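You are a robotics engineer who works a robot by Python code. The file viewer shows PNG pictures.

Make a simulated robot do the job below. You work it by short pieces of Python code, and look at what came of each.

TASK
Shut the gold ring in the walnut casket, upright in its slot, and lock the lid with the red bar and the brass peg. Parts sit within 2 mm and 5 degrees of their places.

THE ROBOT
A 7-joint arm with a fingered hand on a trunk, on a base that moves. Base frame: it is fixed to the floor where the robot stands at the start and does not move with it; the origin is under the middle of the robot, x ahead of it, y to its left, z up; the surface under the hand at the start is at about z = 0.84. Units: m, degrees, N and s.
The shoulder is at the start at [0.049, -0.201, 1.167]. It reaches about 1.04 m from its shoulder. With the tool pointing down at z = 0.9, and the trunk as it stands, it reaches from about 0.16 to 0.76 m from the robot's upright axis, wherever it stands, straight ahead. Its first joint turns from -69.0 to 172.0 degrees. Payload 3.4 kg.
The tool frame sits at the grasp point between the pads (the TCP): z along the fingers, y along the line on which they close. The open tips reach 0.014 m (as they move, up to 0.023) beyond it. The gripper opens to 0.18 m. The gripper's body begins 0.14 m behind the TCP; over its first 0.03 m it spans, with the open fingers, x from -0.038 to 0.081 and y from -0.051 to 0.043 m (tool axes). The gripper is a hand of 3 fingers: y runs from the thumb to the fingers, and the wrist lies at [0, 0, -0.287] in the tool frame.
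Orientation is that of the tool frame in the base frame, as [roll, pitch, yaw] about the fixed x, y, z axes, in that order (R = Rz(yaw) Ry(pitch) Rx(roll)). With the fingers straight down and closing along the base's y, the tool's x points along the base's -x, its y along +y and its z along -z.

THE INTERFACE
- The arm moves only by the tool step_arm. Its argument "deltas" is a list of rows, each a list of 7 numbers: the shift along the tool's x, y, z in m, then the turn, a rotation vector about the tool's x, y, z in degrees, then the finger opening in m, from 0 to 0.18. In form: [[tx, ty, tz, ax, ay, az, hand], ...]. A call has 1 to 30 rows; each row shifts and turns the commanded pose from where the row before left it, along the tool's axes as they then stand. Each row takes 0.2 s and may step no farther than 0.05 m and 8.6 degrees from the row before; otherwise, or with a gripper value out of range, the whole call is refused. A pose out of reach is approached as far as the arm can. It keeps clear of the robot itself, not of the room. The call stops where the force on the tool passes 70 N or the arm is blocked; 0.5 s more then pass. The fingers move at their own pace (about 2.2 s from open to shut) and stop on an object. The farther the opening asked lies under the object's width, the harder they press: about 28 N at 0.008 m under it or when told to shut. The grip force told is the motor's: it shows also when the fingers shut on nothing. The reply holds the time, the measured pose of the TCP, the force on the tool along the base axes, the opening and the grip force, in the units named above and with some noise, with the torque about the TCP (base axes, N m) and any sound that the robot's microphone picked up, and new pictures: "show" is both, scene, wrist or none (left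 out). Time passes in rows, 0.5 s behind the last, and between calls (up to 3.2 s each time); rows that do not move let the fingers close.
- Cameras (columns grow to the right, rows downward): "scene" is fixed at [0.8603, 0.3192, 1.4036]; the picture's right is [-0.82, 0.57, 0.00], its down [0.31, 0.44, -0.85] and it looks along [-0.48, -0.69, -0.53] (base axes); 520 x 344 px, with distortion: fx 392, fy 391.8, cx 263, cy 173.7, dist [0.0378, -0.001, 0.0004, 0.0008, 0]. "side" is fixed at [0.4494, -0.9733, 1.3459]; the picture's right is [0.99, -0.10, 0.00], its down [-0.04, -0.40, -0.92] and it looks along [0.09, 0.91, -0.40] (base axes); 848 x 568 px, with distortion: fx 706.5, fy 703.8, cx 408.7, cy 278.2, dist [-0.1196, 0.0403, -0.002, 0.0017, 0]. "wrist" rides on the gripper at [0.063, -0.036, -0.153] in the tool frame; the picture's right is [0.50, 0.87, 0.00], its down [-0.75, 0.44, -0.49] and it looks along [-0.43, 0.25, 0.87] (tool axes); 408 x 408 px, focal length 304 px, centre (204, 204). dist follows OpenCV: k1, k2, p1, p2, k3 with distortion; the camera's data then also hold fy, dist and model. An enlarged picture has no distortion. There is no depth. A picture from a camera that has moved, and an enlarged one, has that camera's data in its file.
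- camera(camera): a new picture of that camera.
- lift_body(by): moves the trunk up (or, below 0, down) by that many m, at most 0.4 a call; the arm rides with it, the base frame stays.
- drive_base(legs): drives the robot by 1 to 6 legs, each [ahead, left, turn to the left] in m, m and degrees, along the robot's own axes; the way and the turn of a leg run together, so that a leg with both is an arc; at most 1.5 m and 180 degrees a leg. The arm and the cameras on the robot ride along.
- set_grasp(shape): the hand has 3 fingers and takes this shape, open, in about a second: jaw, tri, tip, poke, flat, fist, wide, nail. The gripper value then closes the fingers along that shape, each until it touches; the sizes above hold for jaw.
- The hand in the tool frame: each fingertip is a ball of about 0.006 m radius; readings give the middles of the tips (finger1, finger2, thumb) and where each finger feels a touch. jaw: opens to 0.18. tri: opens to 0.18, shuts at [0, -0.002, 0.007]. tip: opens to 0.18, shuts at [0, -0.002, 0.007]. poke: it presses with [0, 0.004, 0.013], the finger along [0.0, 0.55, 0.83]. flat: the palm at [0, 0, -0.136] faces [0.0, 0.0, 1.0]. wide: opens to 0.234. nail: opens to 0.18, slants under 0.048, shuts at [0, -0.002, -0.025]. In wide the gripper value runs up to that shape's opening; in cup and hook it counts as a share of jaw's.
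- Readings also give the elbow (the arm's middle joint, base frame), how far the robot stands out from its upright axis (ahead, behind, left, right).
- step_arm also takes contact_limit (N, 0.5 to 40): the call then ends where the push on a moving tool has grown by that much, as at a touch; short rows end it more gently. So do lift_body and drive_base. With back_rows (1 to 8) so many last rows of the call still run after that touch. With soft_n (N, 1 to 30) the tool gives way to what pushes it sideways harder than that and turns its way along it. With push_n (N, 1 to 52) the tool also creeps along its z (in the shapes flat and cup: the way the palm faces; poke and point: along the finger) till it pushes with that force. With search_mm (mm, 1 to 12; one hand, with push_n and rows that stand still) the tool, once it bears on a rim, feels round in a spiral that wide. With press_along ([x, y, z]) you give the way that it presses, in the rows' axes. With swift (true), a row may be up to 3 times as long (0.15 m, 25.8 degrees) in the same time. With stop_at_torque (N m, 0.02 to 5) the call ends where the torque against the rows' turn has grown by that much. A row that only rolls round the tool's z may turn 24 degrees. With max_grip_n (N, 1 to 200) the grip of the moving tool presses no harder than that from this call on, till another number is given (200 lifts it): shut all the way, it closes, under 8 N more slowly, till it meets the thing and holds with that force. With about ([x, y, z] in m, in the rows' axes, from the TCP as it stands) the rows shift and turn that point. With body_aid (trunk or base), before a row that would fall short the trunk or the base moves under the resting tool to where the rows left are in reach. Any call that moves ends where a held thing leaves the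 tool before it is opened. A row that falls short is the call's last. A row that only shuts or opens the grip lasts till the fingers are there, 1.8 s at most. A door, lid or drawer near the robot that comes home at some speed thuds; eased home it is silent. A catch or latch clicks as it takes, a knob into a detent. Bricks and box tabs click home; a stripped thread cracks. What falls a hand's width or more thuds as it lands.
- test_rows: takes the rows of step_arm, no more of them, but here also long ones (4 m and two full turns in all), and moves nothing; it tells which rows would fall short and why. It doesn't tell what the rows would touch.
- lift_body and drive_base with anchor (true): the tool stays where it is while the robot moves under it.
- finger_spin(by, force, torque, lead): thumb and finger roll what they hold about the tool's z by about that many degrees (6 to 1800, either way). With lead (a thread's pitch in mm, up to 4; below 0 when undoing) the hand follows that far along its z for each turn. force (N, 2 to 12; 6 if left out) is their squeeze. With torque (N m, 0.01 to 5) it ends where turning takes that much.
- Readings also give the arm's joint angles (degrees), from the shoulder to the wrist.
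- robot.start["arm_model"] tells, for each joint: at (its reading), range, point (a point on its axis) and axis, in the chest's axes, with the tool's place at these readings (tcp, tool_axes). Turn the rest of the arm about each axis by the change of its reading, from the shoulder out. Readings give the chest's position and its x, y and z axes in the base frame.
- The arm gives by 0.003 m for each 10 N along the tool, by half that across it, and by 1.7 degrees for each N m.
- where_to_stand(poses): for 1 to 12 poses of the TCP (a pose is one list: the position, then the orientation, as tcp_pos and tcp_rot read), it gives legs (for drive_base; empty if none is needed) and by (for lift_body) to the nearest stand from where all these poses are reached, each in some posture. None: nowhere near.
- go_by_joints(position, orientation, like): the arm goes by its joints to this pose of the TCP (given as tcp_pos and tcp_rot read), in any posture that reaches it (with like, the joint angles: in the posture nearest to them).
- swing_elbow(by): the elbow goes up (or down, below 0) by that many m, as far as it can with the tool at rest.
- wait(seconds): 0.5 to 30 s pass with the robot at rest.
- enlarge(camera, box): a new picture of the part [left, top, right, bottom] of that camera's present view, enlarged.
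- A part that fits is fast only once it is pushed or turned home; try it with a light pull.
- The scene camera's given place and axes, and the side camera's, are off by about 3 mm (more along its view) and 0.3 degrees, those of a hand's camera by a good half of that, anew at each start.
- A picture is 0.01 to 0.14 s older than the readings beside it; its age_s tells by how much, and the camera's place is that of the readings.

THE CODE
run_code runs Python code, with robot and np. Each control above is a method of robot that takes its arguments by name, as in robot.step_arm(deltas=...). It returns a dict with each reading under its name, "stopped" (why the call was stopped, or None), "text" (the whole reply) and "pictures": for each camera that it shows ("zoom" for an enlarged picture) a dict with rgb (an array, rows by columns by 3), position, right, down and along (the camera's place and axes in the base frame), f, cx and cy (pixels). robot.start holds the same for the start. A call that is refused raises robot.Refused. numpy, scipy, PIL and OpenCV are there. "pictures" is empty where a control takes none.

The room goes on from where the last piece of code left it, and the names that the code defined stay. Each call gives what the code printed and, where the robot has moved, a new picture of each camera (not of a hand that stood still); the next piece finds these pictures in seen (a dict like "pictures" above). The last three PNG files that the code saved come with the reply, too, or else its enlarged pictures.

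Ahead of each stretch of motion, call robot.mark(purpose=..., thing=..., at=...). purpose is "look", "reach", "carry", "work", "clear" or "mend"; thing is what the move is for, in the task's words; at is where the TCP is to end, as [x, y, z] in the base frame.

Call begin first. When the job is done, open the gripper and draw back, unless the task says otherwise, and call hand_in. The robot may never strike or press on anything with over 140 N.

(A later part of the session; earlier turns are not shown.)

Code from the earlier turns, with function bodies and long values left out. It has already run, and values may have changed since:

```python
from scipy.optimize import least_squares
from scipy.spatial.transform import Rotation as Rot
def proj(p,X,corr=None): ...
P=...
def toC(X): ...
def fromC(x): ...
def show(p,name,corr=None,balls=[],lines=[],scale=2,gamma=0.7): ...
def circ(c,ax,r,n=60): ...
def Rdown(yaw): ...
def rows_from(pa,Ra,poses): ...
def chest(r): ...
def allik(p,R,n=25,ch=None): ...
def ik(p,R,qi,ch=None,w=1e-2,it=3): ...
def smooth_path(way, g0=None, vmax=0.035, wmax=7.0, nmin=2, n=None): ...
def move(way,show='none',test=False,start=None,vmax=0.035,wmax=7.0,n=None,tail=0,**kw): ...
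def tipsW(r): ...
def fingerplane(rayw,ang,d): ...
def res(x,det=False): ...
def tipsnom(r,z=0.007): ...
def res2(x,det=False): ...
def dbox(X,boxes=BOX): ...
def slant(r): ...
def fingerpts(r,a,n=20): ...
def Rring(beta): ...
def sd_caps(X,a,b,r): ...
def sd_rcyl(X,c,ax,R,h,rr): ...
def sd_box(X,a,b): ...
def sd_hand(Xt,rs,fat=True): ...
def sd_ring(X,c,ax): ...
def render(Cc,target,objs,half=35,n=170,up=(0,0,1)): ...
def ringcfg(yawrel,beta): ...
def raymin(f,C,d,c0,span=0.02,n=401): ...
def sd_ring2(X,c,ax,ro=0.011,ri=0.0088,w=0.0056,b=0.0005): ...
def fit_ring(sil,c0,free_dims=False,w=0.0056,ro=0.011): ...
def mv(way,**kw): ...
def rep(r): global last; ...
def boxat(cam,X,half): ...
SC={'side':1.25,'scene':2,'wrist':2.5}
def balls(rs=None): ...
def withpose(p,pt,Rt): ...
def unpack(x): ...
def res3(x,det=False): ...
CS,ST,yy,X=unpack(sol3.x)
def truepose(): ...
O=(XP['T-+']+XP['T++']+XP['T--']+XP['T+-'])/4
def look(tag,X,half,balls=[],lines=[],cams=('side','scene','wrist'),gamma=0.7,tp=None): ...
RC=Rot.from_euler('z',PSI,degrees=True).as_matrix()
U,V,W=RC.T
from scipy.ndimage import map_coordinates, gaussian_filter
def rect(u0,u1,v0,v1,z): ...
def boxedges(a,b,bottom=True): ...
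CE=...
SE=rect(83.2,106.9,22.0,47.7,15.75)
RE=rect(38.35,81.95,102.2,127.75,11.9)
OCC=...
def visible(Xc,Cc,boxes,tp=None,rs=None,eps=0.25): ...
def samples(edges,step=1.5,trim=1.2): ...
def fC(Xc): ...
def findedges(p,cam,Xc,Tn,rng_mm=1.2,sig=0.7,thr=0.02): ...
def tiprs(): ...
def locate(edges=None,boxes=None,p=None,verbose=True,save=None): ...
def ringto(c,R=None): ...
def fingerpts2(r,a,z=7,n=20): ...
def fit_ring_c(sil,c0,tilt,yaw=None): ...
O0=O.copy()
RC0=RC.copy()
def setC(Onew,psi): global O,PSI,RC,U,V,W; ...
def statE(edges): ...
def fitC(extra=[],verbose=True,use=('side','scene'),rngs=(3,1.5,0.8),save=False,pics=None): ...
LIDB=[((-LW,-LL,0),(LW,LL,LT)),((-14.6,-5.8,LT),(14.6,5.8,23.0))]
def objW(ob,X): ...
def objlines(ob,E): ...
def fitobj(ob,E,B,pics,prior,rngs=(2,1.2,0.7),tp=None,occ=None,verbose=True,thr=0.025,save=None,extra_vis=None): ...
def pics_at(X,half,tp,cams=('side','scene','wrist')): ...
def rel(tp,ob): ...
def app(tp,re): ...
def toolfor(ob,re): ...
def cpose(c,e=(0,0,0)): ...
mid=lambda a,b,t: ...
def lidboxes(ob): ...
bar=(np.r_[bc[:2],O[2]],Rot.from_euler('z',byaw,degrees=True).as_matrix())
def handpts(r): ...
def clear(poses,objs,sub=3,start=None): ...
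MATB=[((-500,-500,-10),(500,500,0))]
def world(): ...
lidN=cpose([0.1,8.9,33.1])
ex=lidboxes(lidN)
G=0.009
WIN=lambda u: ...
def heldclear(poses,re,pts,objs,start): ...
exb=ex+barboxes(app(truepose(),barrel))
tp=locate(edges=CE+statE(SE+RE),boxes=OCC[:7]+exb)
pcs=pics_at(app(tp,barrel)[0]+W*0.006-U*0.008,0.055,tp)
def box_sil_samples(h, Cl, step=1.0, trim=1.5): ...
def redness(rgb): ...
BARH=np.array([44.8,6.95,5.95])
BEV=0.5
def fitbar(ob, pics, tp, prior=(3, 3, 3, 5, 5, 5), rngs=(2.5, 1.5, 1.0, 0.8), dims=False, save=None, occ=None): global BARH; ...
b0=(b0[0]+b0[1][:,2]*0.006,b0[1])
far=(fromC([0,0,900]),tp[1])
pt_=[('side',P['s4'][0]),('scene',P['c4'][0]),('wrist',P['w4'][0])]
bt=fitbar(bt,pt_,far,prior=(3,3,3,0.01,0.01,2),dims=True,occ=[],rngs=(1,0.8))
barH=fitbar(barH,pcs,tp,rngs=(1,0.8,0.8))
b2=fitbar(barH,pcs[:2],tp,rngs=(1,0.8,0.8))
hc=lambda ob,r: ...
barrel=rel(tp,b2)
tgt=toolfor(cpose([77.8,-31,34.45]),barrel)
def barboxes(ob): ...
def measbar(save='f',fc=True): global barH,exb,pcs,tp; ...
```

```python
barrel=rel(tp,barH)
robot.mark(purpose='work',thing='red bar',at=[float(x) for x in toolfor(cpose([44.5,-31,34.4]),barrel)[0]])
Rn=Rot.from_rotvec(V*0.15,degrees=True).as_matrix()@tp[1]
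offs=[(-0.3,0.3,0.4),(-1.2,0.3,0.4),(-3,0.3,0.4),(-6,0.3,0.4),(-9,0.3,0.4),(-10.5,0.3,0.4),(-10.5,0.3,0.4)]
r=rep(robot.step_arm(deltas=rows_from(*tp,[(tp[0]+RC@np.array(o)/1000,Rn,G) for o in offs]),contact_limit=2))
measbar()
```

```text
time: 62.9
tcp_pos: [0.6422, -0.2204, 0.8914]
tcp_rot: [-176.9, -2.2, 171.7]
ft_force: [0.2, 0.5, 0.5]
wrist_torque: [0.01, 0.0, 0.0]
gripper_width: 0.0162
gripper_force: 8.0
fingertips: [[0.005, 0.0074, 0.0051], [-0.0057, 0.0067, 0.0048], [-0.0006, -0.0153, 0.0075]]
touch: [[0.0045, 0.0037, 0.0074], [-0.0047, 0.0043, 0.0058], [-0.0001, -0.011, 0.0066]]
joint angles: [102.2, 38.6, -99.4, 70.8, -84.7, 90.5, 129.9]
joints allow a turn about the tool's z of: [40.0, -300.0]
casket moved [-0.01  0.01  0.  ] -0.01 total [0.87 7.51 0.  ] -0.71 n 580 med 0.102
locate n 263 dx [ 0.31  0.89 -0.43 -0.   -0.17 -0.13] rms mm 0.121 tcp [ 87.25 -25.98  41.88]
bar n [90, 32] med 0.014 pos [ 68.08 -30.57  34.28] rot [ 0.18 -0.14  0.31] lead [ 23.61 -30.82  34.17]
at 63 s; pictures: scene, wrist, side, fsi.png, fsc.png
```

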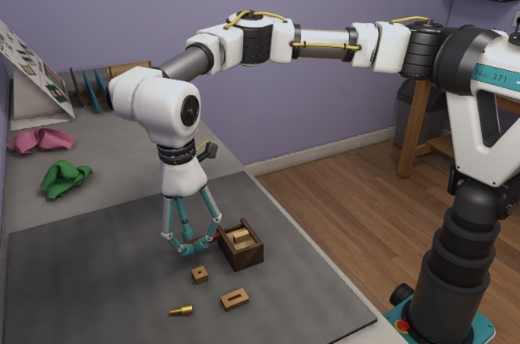

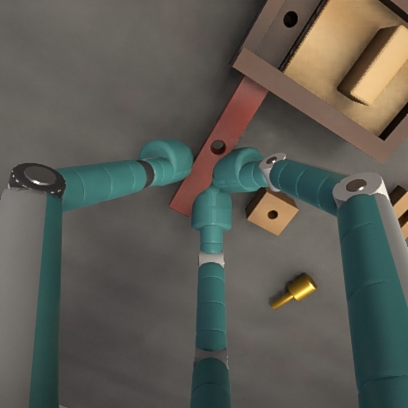

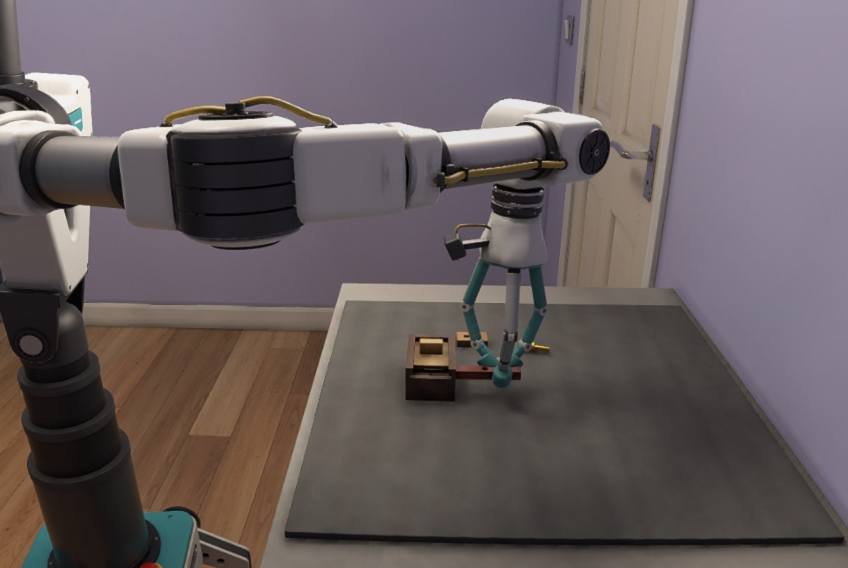

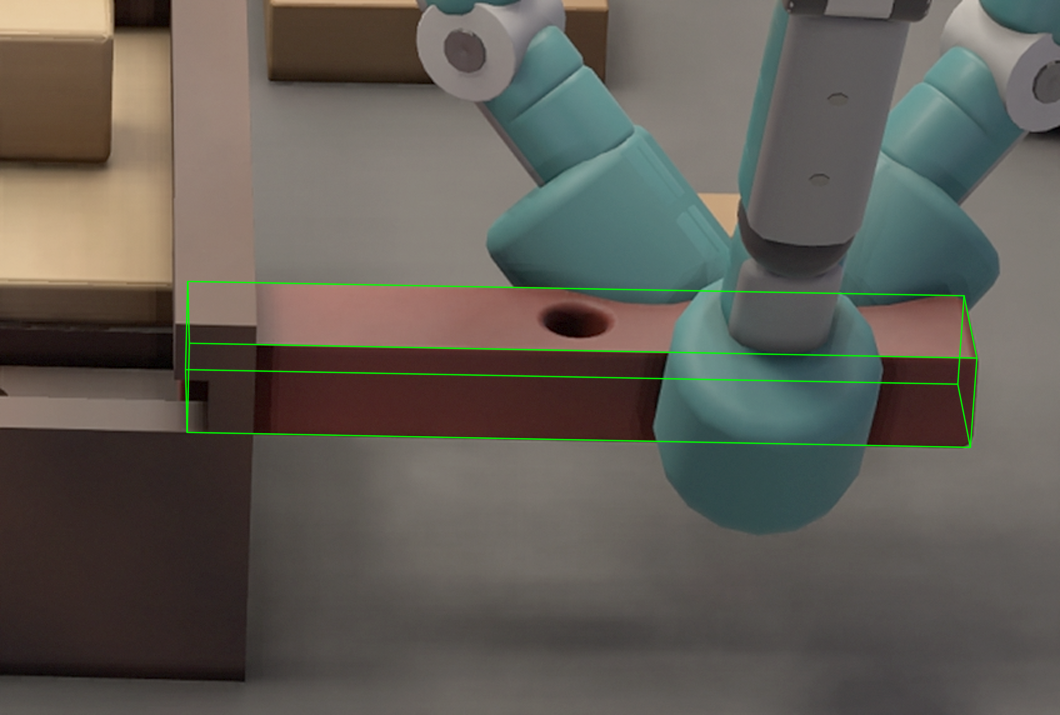

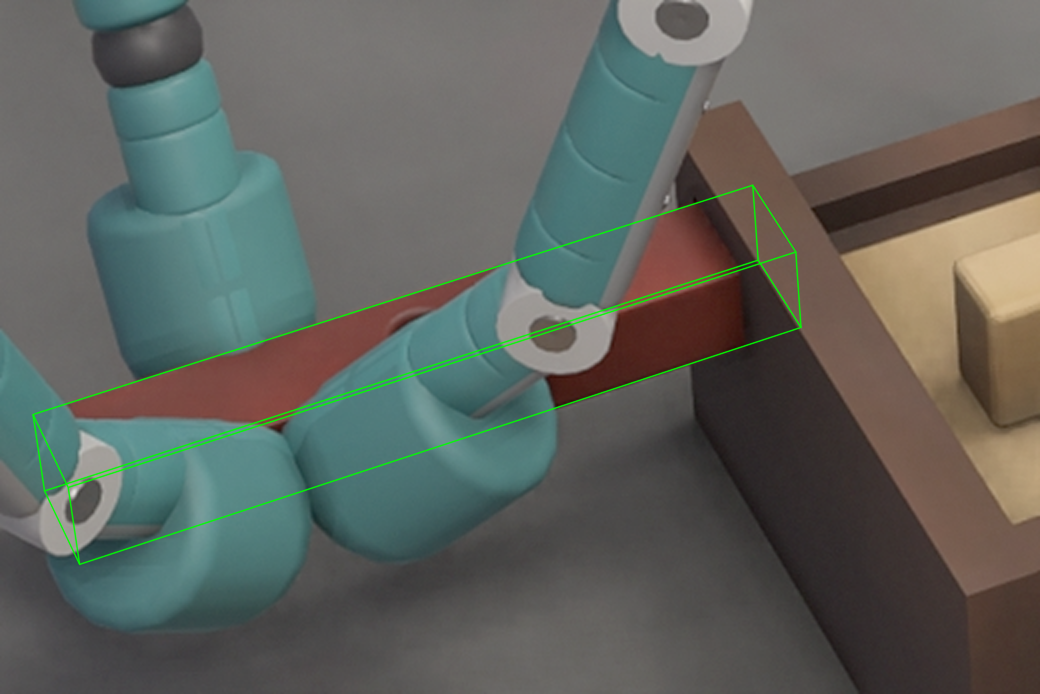

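```python
BARH[0]=44.9
barH=(barH[0]-U*0.0005,barH[1]); barrel=rel(tp,barH)
r=mv([(tp[0]+RC@np.array([-3,-0.35,0.1])/1000,tp[1],G),(tp[0]+RC@np.array([-22.7,-0.4,0.1])/1000,tp[1],G)],start=tp,n=7,tail=1,contact_limit=2)
measbar()
```

```text
time: 64.7
tcp_pos: [0.6211, -0.2175, 0.8914]
tcp_rot: [-176.6, -3.0, 171.7]
ft_force: [-0.1, 0.1, -0.4]
wrist_torque: [0.0, -0.01, 0.04]
gripper_width: 0.0162
gripper_force: 7.9
fingertips: [[0.005, 0.0074, 0.0051], [-0.0057, 0.0067, 0.0048], [-0.0006, -0.0153, 0.0075]]
touch: [[0.0039, 0.0038, 0.0065], [-0.0044, 0.0046, 0.006], [-0.0007, -0.0111, 0.0069]]
joint angles: [102.4, 40.6, -99.3, 75.7, -84.6, 91.0, 132.8]
joints allow a turn about the tool's z of: [40.0, -300.0]
true [ 65.64 -27.1   42.32] err mm [ 1.1  -0.72  0.33] err deg [-0.13  0.78  0.17]
casket moved [-0.03  0.    0.  ] -0.0 total [0.83 7.51 0.  ] -0.71 n 523 med 0.095
locate n 266 dx [-0.78  0.23 -0.07 -0.01 -0.   -0.15] rms mm 0.252 tcp [ 64.9  -26.87  42.25]
bar n [80, 33] med 0.031 pos [ 45.06 -31.23  34.74] rot [ 0.41 -0.02  0.01] lead [  0.16 -31.24  34.72]
at 65 s; pictures: scene, wrist, side, fsi.png, fsc.png
```

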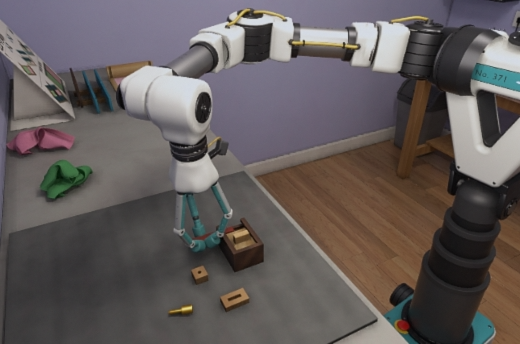

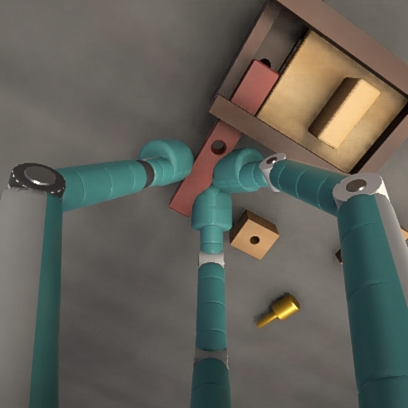

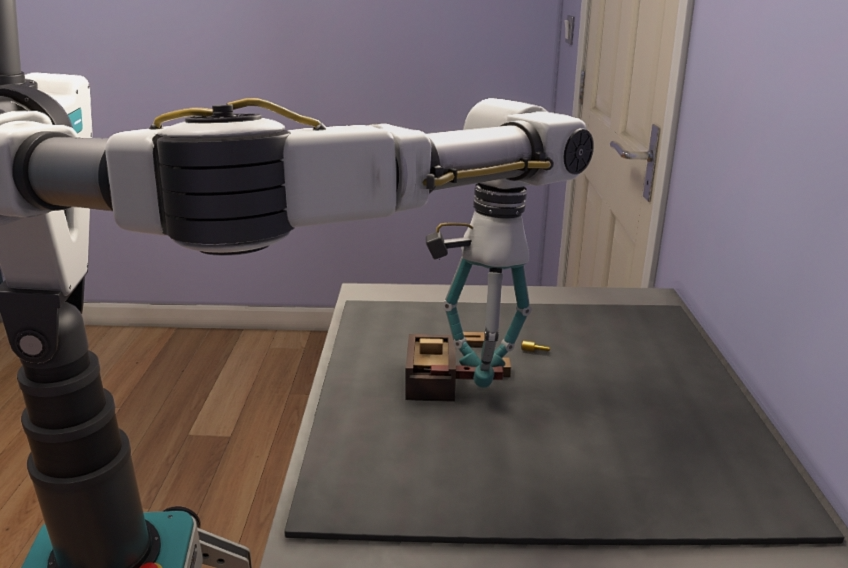

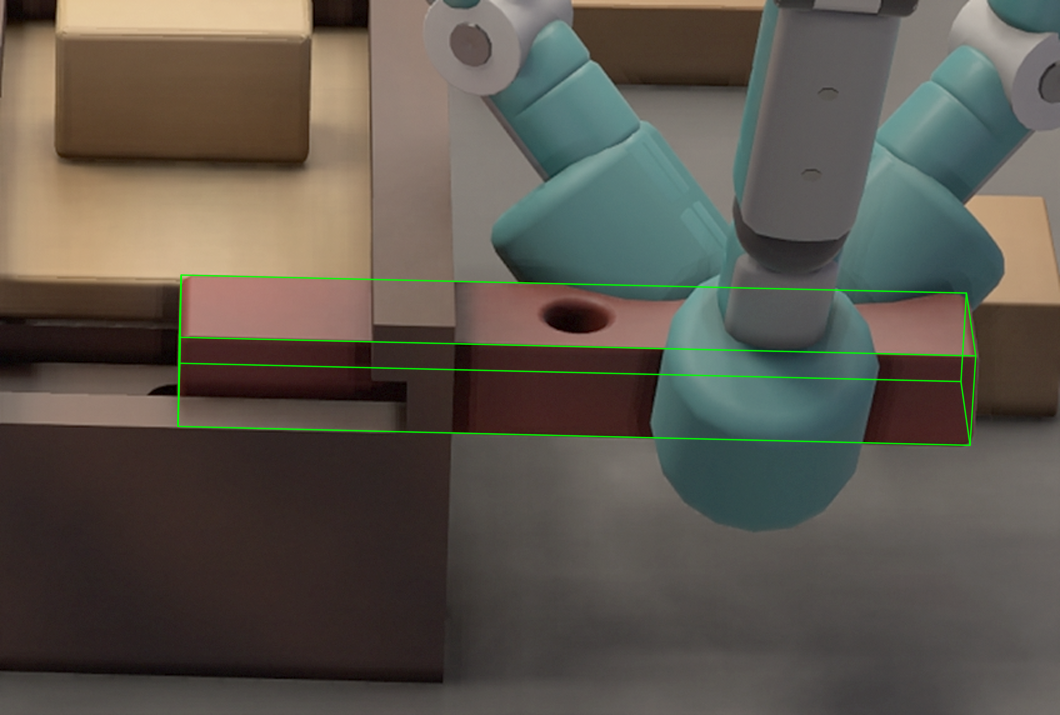

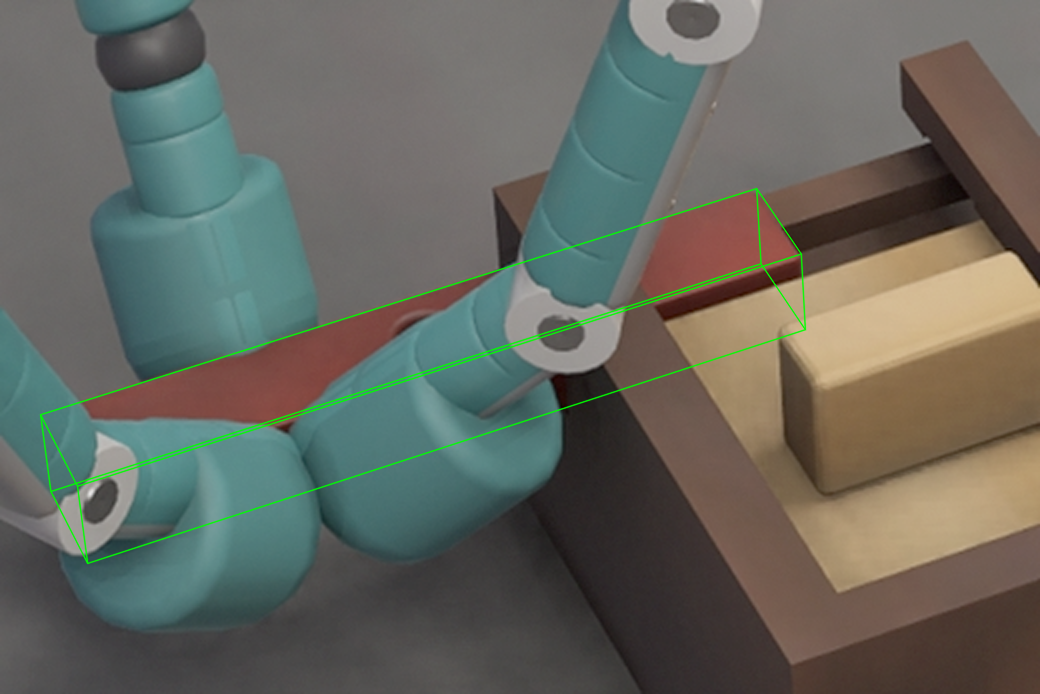

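```python
WP=0.048; rP=6.3+WP*500
RP=RC@Rdown(35)
f2=np.array([rP*np.cos(np.radians(150)),rP*np.sin(np.radians(150)),7])/1000
def pushpose(u,z,v=-31): return fromC([u,v,z])-RP@f2
def world():
    return {'casket':((O,RC),OCC[:7]),'lid':(lidN,LIDB),'bar':(barH,[(tuple(-BARH),tuple(BARH))]),'mat':((O,RC),MATB),'stands':((O0,RC0),OCC[7:])}
offs=[(0,0,0),(0.3,0.3,0.3),(1.5,0.6,4),(4,0.6,11)]
ps=[(tp[0]+RC@np.array(o)/1000,tp[1],g) for o,g in zip(offs,[0.0215,0.026,0.026,0.030])]
pp=pushpose(90+6.35+4,31.3)
ps+=smooth_path([ps[-1],((ps[-1][0]+pp)/2*[1,1,0]+W*(O[2]+0.061),mid(tp[1],RP,0.45),0.04),(pp+W*0.016+U*0.002,mid(tp[1],RP,0.92),WP),(pp,RP,WP)],vmax=0.015)
clear(ps,world(),start=(tp[0],tp[1],0.02))
clear([(pushpose(u,34.2),RP,WP) for u in(90,75,60,51.3)],{k:v for k,v in world().items() if k!='bar'},start=(pp,RP,WP))
print(robot.test_rows(deltas=rows_from(*tp,ps+[(pushpose(51,34),RP,WP)]))['text'])
```

```text
1 [ 65. -27.  42.] 0.021 {'casket': '2.6(0)', 'lid': '11.9(0)', 'bar': '-1.1(0)'}
2 [ 65. -27.  43.] 0.026 {'casket': '1.6(0)', 'lid': '11.0(0)', 'bar': '-0.4(0)'}
3 [ 66. -26.  46.] 0.026 {'casket': '2.7(0)', 'lid': '12.0(0)', 'bar': '0.7(0)'}
4 [ 69. -26.  53.] 0.03 {'casket': '6.3(0)', 'lid': '15.6(0)', 'bar': '1.2(1)'}
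5 [ 70. -28.  55.] 0.04 {'casket': '7.4(0)', 'lid': '16.6(0)', 'bar': '3.4(1)'}
6 [ 73. -34.  59.] 0.04 {'casket': '8.6(0)', 'lid': '17.9(0)', 'bar': '3.9(0)'}
7 [ 77. -40.  61.] 0.04 {'casket': '12.3(0)', 'lid': '21.9(0)', 'bar': '5.7(0)'}
8 [ 81. -47.  61.] 0.048 {'casket': '14.4(0)', 'bar': '6.9(0)'}
9 [ 87. -55.  58.] 0.048 {'casket': '15.3(0)', 'bar': '8.1(0)'}
10 [ 90. -58.  54.] 0.048 {'casket': '18.9(0)', 'bar': '8.7(1)'}
11 [ 88. -59.  44.] 0.048 {'casket': '16.8(0)', 'bar': '5.3(1)'}
12 [ 88. -58.  38.] 0.048 {'casket': '15.0(0)', 'bar': '4.0(1)', 'mat': '24.9(0)'}
1 [ 77. -58.  41.] 0.048 {'casket': '11.8(0)'}
2 [ 62. -58.  41.] 0.048 {'casket': '9.9(0)'}
3 [ 47. -58.  41.] 0.048 {'casket': '9.9(0)'}
4 [ 38. -58.  41.] 0.048 {'casket': '9.9(0)', 'lid': '20.7(1)'}
every row is in reach
fingertips at the last pose, as now bent (base frame): [[0.581, -0.241, 0.885], [0.591, -0.236, 0.885], [0.596, -0.258, 0.883]]
at 65 s; pictures: scene, wrist, side
```

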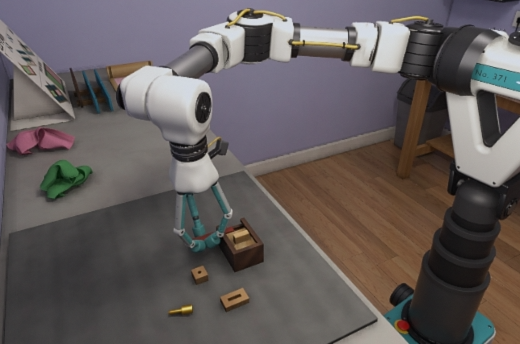

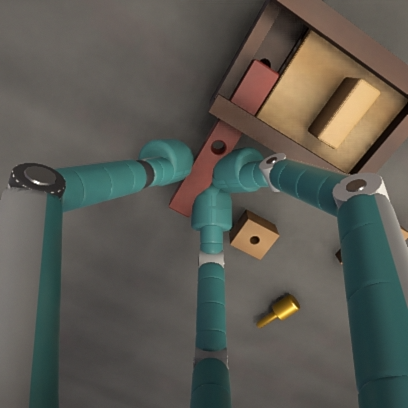

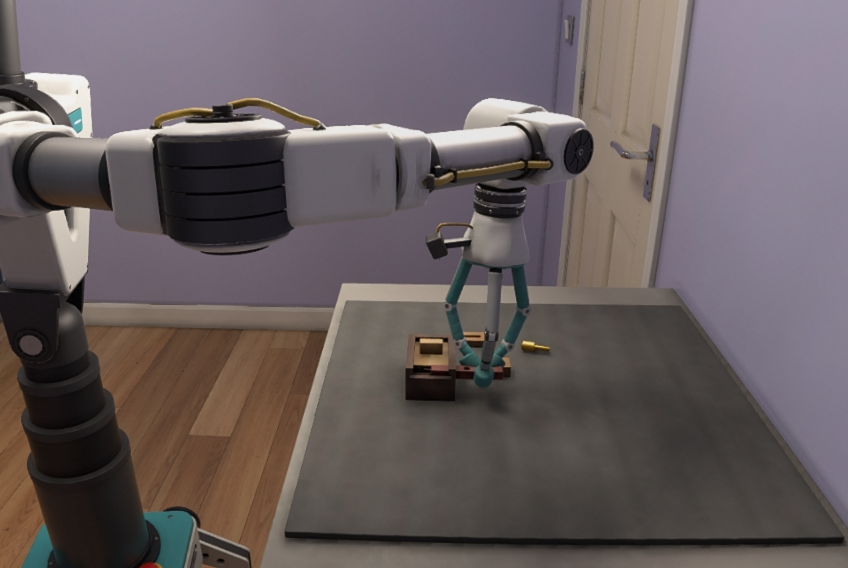

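```python
robot.mark(purpose='reach',thing='red bar',at=[float(x) for x in pp])
offs=[(0,0.2,0),(0.4,0.7,0.3),(1.5,0.9,4),(4,0.9,11)]
ps=[(tp[0]+RC@np.array(o)/1000,tp[1],g) for o,g in zip(offs,[0.022,0.0275,0.0275,0.031])]
ps+=smooth_path([ps[-1],((ps[-1][0]+pp)/2*[1,1,0]+W*(O[2]+0.061),mid(tp[1],RP,0.5),0.04),(pp+W*0.016+U*0.001,RP,WP)],vmax=0.015)
r=rep(robot.step_arm(deltas=rows_from(*tp,ps)))
fitC(extra=exb)
tp=locate(edges=CE+statE(SE+RE),boxes=OCC[:7]+exb)
b=cpose([45,-31,33.3],(0,3.3,0)); pcs=pics_at(b[0]-U*0.005,0.05,tp)
barH=fitbar(b,pcs[:2],tp,rngs=(2.5,1.5,1.0,0.8),save='f')
show(pcs[2][1],'fwr.png',CS['wrist'],lines=hc(barH,0.0035)+objlines(barH,boxedges(-BARH+.15,BARH-.15)),scale=2.5)
```

```text
time: 68.4
tcp_pos: [0.6381, -0.2516, 0.9043]
tcp_rot: [179.8, 0.1, -153.7]
ft_force: [-0.1, -0.2, -0.5]
wrist_torque: [-0.03, 0.0, 0.02]
gripper_width: 0.0468
gripper_force: 0.0
fingertips: [[0.0274, 0.015, 0.0084], [-0.0258, 0.0149, 0.0066], [0.0005, -0.0303, 0.008]]
joint angles: [102.3, 45.1, -97.6, 74.7, -84.7, 88.6, 92.8]
joints allow a turn about the tool's z of: [80.0, -260.0]
casket moved [ 0.01 -0.01  0.  ] 0.02 total [0.85 7.49 0.  ] -0.69 n 532 med 0.103
locate n 268 dx [-0.33 -0.15 -0.27 -0.03 -0.04 -0.15] rms mm 0.168 tcp [ 87.13 -58.5   54.95]
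bar n [105, 143] med 0.049 pos [ 44.87 -31.38  33.05] rot [ 1.33  4.32 -0.18] lead [  0.09 -31.24  36.43]
at 68 s; pictures: scene, wrist, side, fsi.png, fsc.png, fwr.png
```

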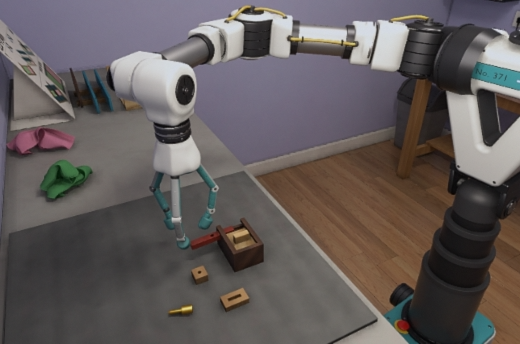

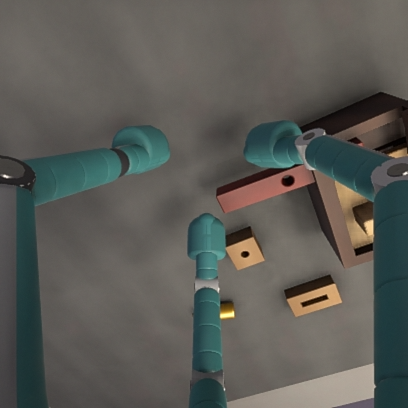

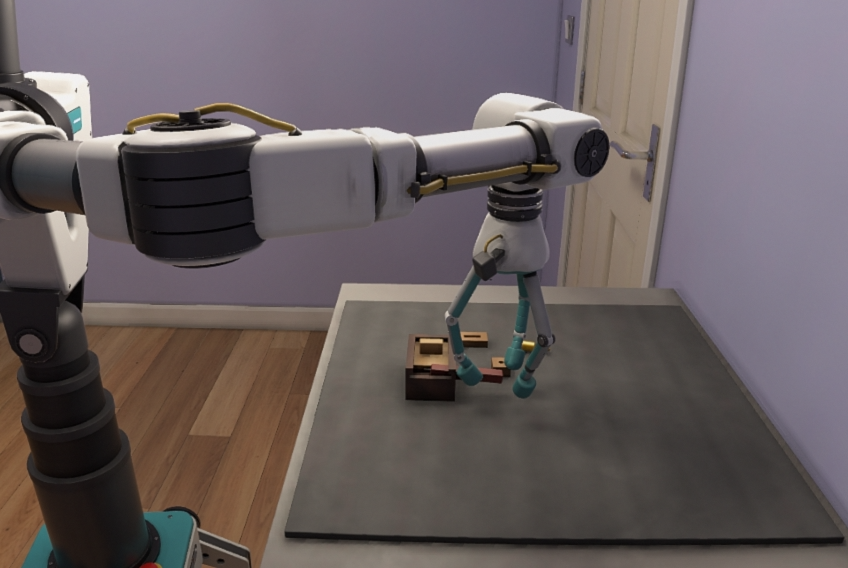

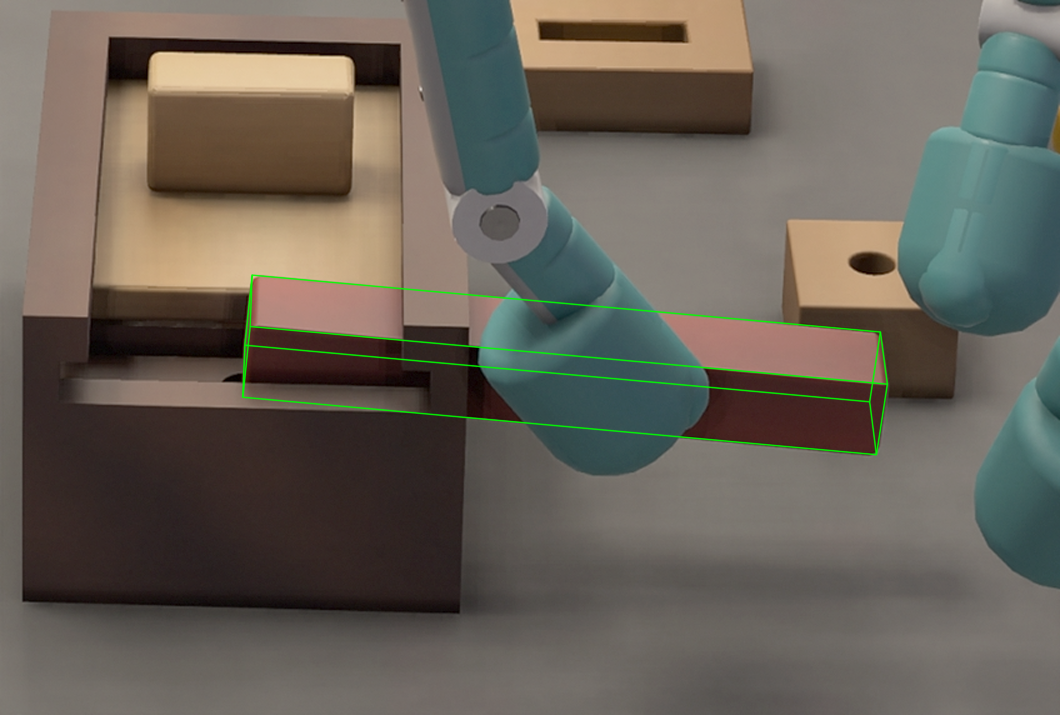

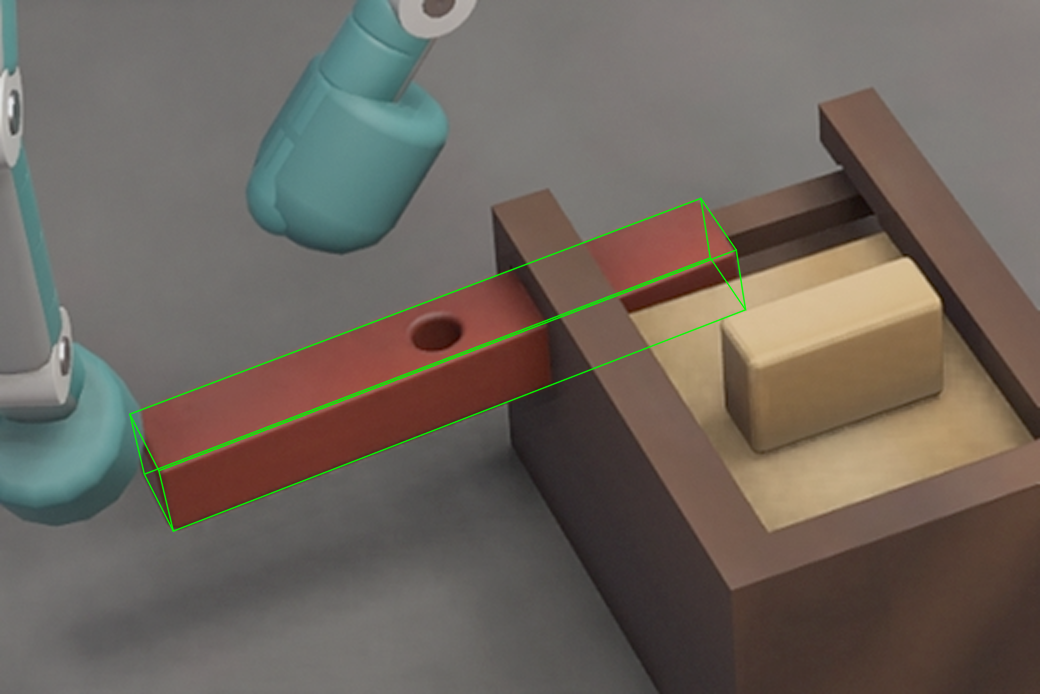

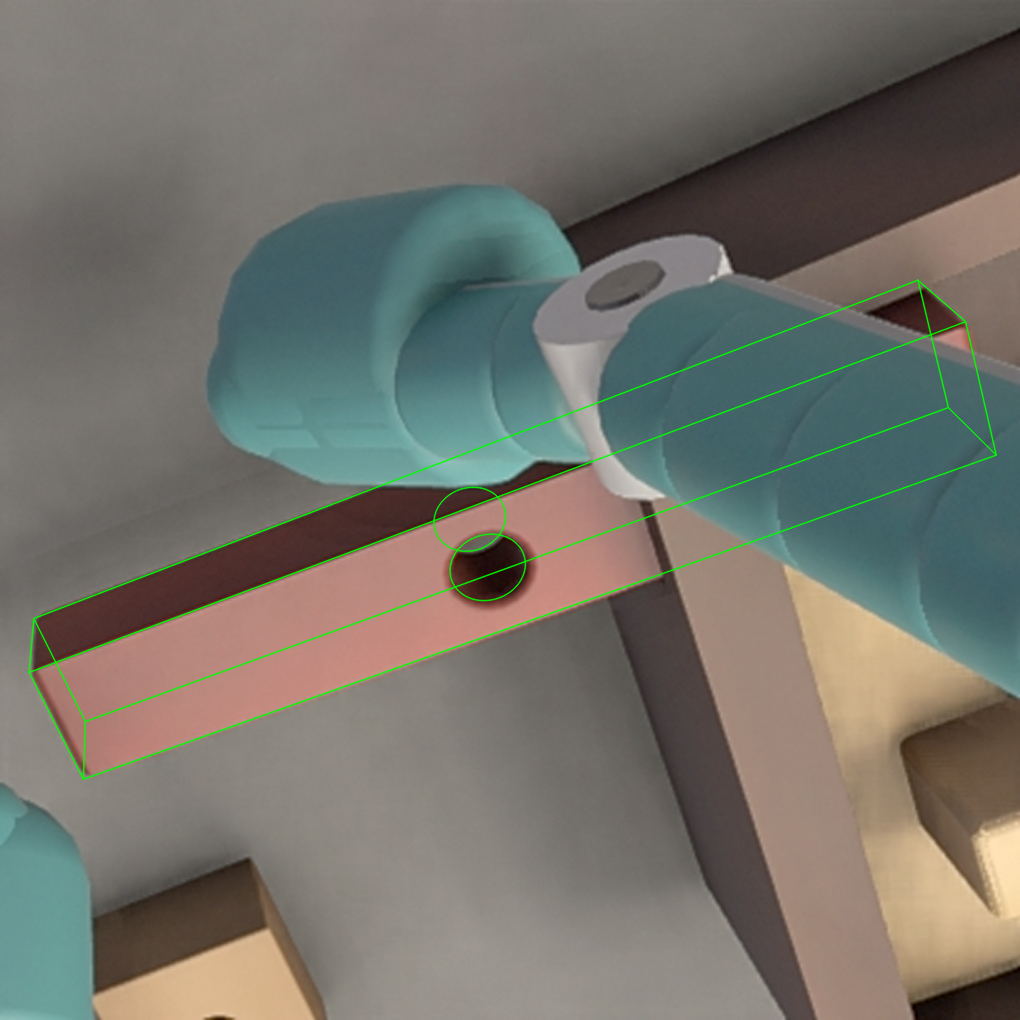

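```python
robot.mark(purpose='work',thing='red bar',at=[float(x) for x in pushpose(51.3,34.2)])
uz=[(101.5,44),(101,37),(100,31.5),(98,29.8),(95.5,29.9),(92.5,31.0),(89.5,32.2),(86.5,33.3),(83.5,34.1),(80.5,34.3),(77.6,34.3),(77.6,34.3)]
ps=[(pushpose(u,z,-31.2),RP,WP) for u,z in uz]
r=rep(robot.step_arm(deltas=rows_from(*tp,ps),contact_limit=2.5))
def measbar2(guess):
    global tp,pcs,barH,exb
    exb=ex+barboxes(guess)
    fitC(extra=exb)
    tp=locate(edges=CE+statE(SE+RE),boxes=OCC[:7]+exb)
    pcs=pics_at(guess[0],0.048,tp)
    barH=fitbar(guess,pcs[:2],tp,rngs=(2.5,1.5,1.0,0.8),save='f')
    show(pcs[2][1],'fwr.png',CS['wrist'],lines=hc(barH,0.0035)+objlines(barH,boxedges(-BARH+.15,BARH-.15)),scale=2.5)
    print('ball',toC(tp[0]+tp[1]@f2).round(2))
measbar2(cpose([26.6,-31,34.15],(0,0.5,0)))
```

```text
time: 71.3
tcp_pos: [0.6167, -0.2487, 0.8905]
tcp_rot: [-179.9, -0.2, -153.3]
ft_force: [0.0, 0.3, 0.1]
wrist_torque: [-0.02, 0.0, 0.0]
gripper_width: 0.0468
gripper_force: 0.1
fingertips: [[0.0274, 0.015, 0.0084], [-0.027, 0.0151, 0.0075], [0.0005, -0.0303, 0.008]]
joint angles: [101.5, 47.2, -97.8, 80.0, -85.8, 87.7, 95.8]
joints allow a turn about the tool's z of: [70.0, -260.0]
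casket moved [0.01 0.02 0.  ] -0.03 total [0.86 7.52 0.  ] -0.72 n 512 med 0.101
locate n 333 dx [-0.07  0.53  0.    0.   -0.02 -0.14] rms mm 0.217 tcp [ 65.82 -58.08  41.42]
bar n [105, 113] med 0.035 pos [ 27.39 -31.27  34.14] rot [ 0.57  0.11 -0.04] lead [-17.51 -31.25  34.22]
ball [ 78.59 -30.63  34.32]
at 71 s; pictures: scene, wrist, side, fsi.png, fsc.png, fwr.png
```

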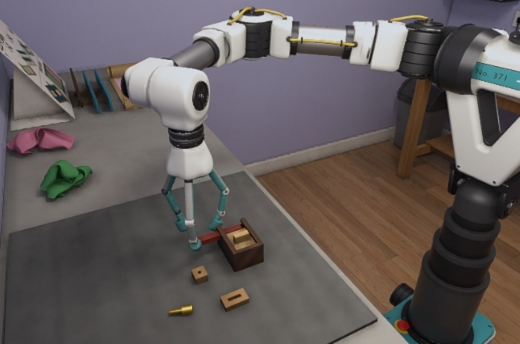

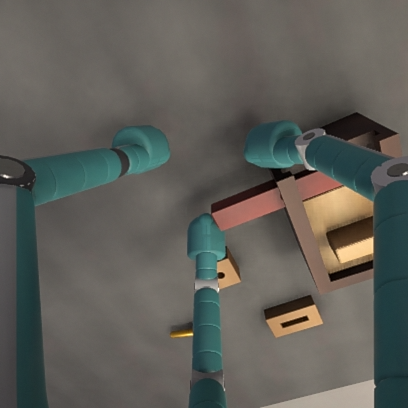

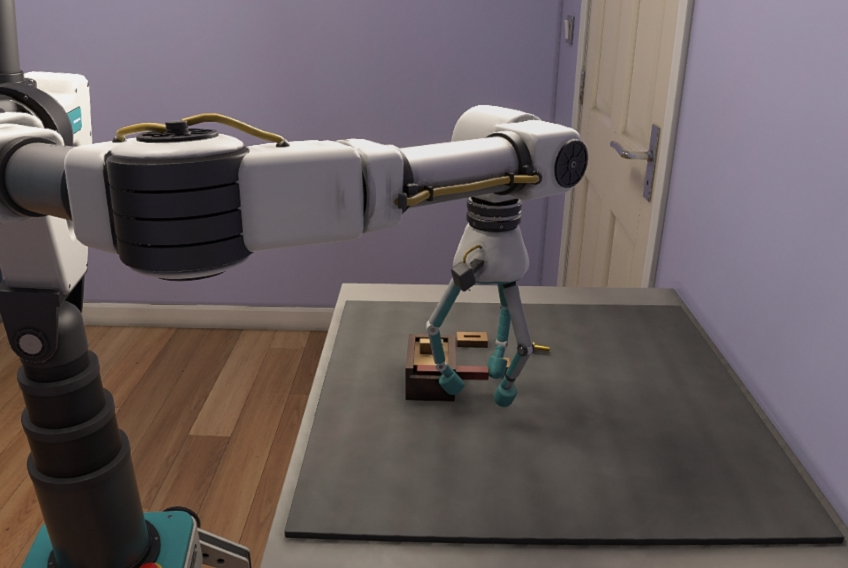

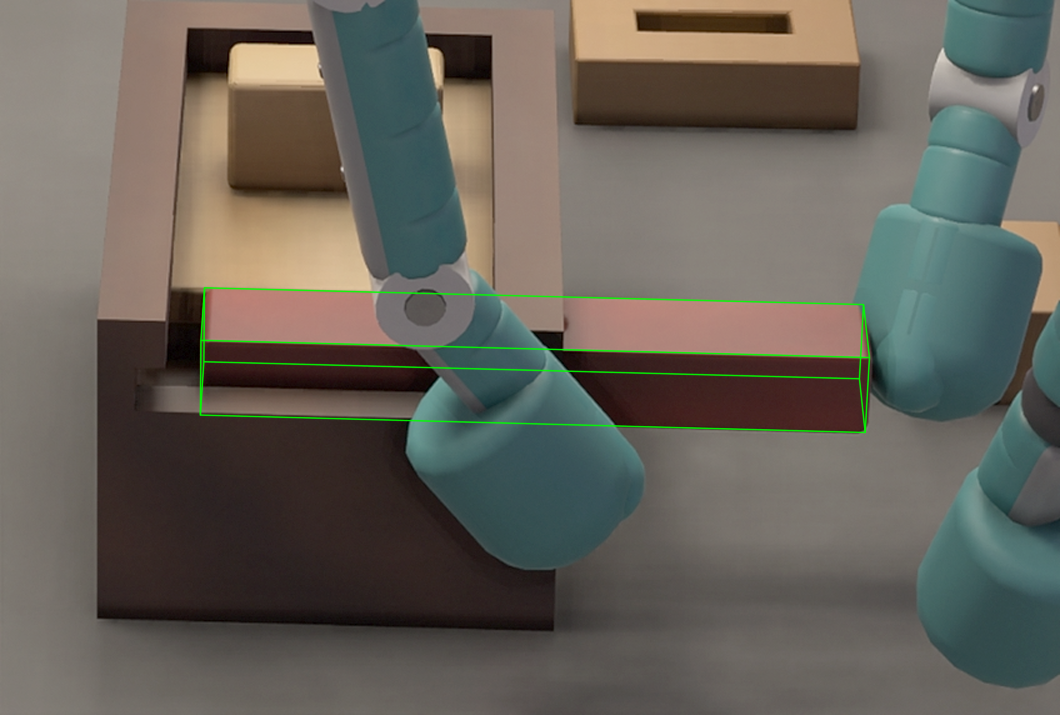

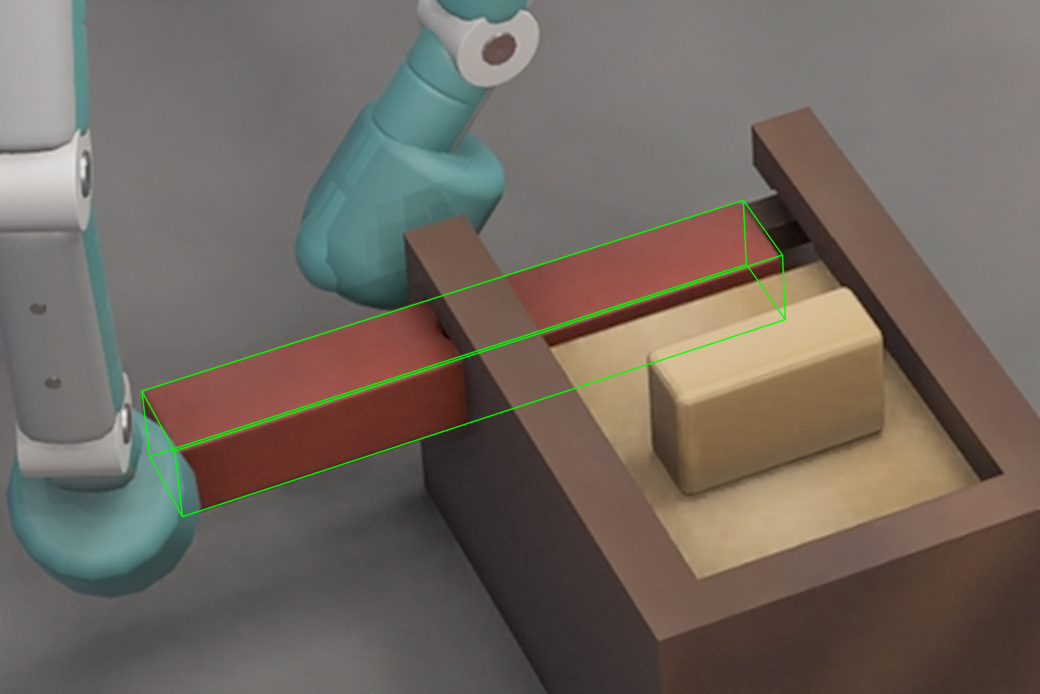

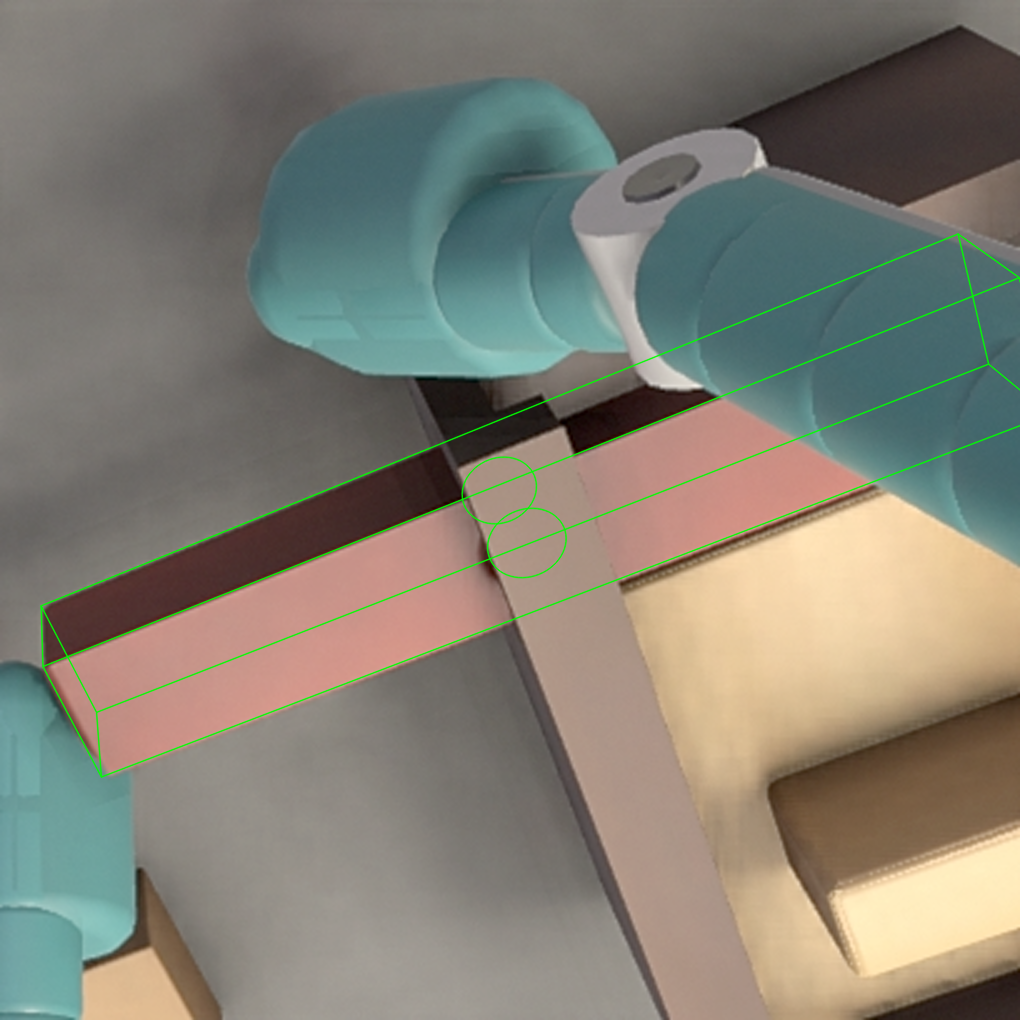

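```python
b0=toC(tp[0]+tp[1]@f2); print(b0, toC(barH[0]))
uend=51.2+1.3
us=[b0[0]-1.5,b0[0]-3.5,b0[0]-5.5,b0[0]-8]+list(np.linspace(b0[0]-12,uend+3,4))+[uend+1,uend]
print(np.round(us,1))
ps=[(pushpose(u,34.3,-31.0),RP,WP) for u in us]
rows=rows_from(*tp,ps)
print(np.round(np.array(rows)[:,:3]*1000,1))
print(robot.test_rows(deltas=rows)['text'])
```

```text
[ 78.5926 -30.6301  34.3223] [ 27.3901 -31.2747  34.1359]
[77.1 75.1 73.1 70.6 66.6 62.9 59.2 55.5 53.5 52.5]
[[1.5 0.6 0.1]
 [1.6 1.1 0. ]
 [1.6 1.1 0. ]
 [2.  1.4 0. ]
 [3.3 2.3 0. ]
 [3.  2.1 0. ]
 [3.  2.1 0. ]
 [3.  2.1 0. ]
 [1.6 1.1 0. ]
 [0.8 0.6 0. ]]
every row is in reach
fingertips at the last pose, as now bent (base frame): [[0.56, -0.245, 0.882], [0.608, -0.22, 0.883], [0.604, -0.273, 0.882]]
at 71 s; pictures: scene, wrist, side
```

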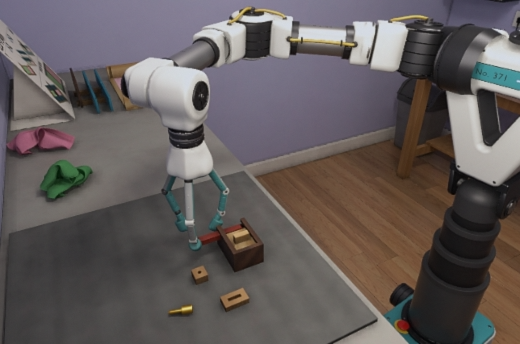

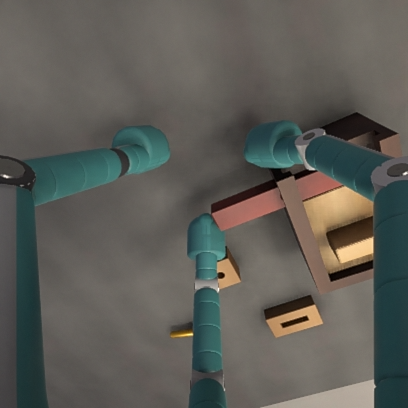

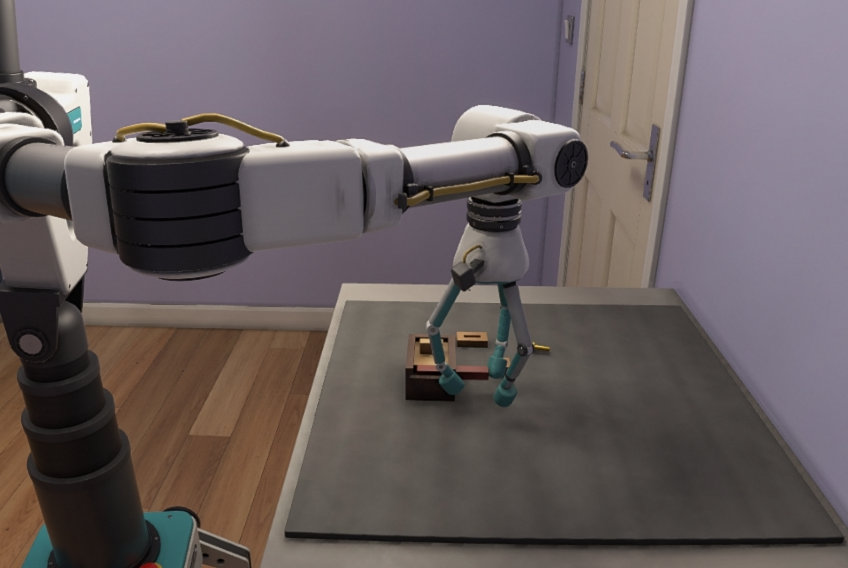

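```python
objs={'casket':((fromC([0,0,23.5]),RC),np.array([30.93,44.9,23.5])),'knob':((fromC([0,9,51]),RC),np.array([14.6,6,5]))}
clear(ps,objs,start=(tp[0],tp[1],WP))
robot.mark(purpose='work',thing='red bar',at=list(ps[-1][0]))
r=rep(robot.step_arm(deltas=rows,contact_limit=2.5))
measbar2(cpose([toC(truepose()[0]+truepose()[1]@f2)[0]-51.2,-31,34.15]))
```

```text
Traceback (most recent call last):
  File "code73", line 2, in <module>
    clear(ps,objs,start=(tp[0],tp[1],WP))
    ~~~~~^^^^^^^^^^^^^^^^^^^^^^^^^^^^^^^^
  File "code55", line 26, in clear
    d=dbox((Xw-ob[0])@ob[1]*1000,B).min()-6.35
      ~~~~^^^^^^^^^^^^^^^^^^^^^^^^^
  File "code22", line 9, in dbox
    return np.min([np.linalg.norm(np.maximum(np.maximum(np.array(a)-X,X-np.array(b)),0),axis=-1) for a,b in boxes],0)
                                                                                                     ^^^
TypeError: cannot unpack non-iterable numpy.float64 object
at 71 s; pictures: none, as the robot has not moved
```

```python
clear(ps,world(),start=(tp[0],tp[1],WP))
```

```text
1 [ 64. -58.  41.] 0.048 {'casket': '10.0(0)', 'bar': '-1.5(1)'}
2 [ 62. -58.  41.] 0.048 {'casket': '9.9(0)', 'bar': '-3.5(1)'}
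3 [ 60. -58.  41.] 0.048 {'casket': '9.9(0)', 'bar': '-5.5(1)'}
4 [ 58. -58.  41.] 0.048 {'casket': '9.9(0)', 'bar': '-6.3(1)'}
5 [ 54. -58.  41.] 0.048 {'casket': '9.9(0)', 'bar': '-6.3(1)'}
6 [ 50. -58.  41.] 0.048 {'casket': '9.9(0)', 'bar': '-6.3(1)'}
7 [ 46. -58.  41.] 0.048 {'casket': '9.9(0)', 'bar': '-6.3(1)'}
8 [ 43. -58.  41.] 0.048 {'casket': '9.9(0)', 'lid': '24.8(1)', 'bar': '-6.3(1)'}
9 [ 41. -58.  41.] 0.048 {'casket': '9.9(0)', 'lid': '22.8(1)', 'bar': '-6.3(1)'}
10 [ 40. -58.  41.] 0.048 {'casket': '9.9(0)', 'lid': '21.9(1)', 'bar': '-6.3(1)'}
at 71 s; pictures: none, as the robot has not moved
```

```python
robot.mark(purpose='work',thing='red bar',at=list(ps[-1][0]))
r=rep(robot.step_arm(deltas=rows,contact_limit=2.5))
measbar2(cpose([toC(truepose()[0]+truepose()[1]@f2)[0]-51.2,-31,34.15]))
```

```text
time: 73.7
tcp_pos: [0.591, -0.2466, 0.8896]
tcp_rot: [179.9, 0.2, -153.2]
ft_force: [-0.4, 0.1, 0.3]
wrist_torque: [0.0, 0.0, -0.01]
gripper_width: 0.047
gripper_force: 0.1
fingertips: [[0.0274, 0.015, 0.0084], [-0.027, 0.0151, 0.0075], [0.0005, -0.0303, 0.008]]
joint angles: [101.5, 50.2, -97.4, 86.2, -86.2, 87.3, 99.0]
joints allow a turn about the tool's z of: [70.0, -270.0]
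casket moved [0.02 0.02 0.  ] -0.02 total [0.88 7.54 0.  ] -0.73 n 484 med 0.101
locate n 353 dx [-0.3   1.5  -0.    0.04 -0.07 -0.15] rms mm 0.252 tcp [ 39.85 -58.82  40.52]
bar n [89, 75] med 0.044 pos [  1.92 -31.41  34.16] rot [ 1.38  0.07 -0.11] lead [-42.98 -31.32  34.22]
ball [ 52.65 -31.31  33.71]
at 74 s; pictures: scene, wrist, side, fsi.png, fsc.png, fwr.png
```

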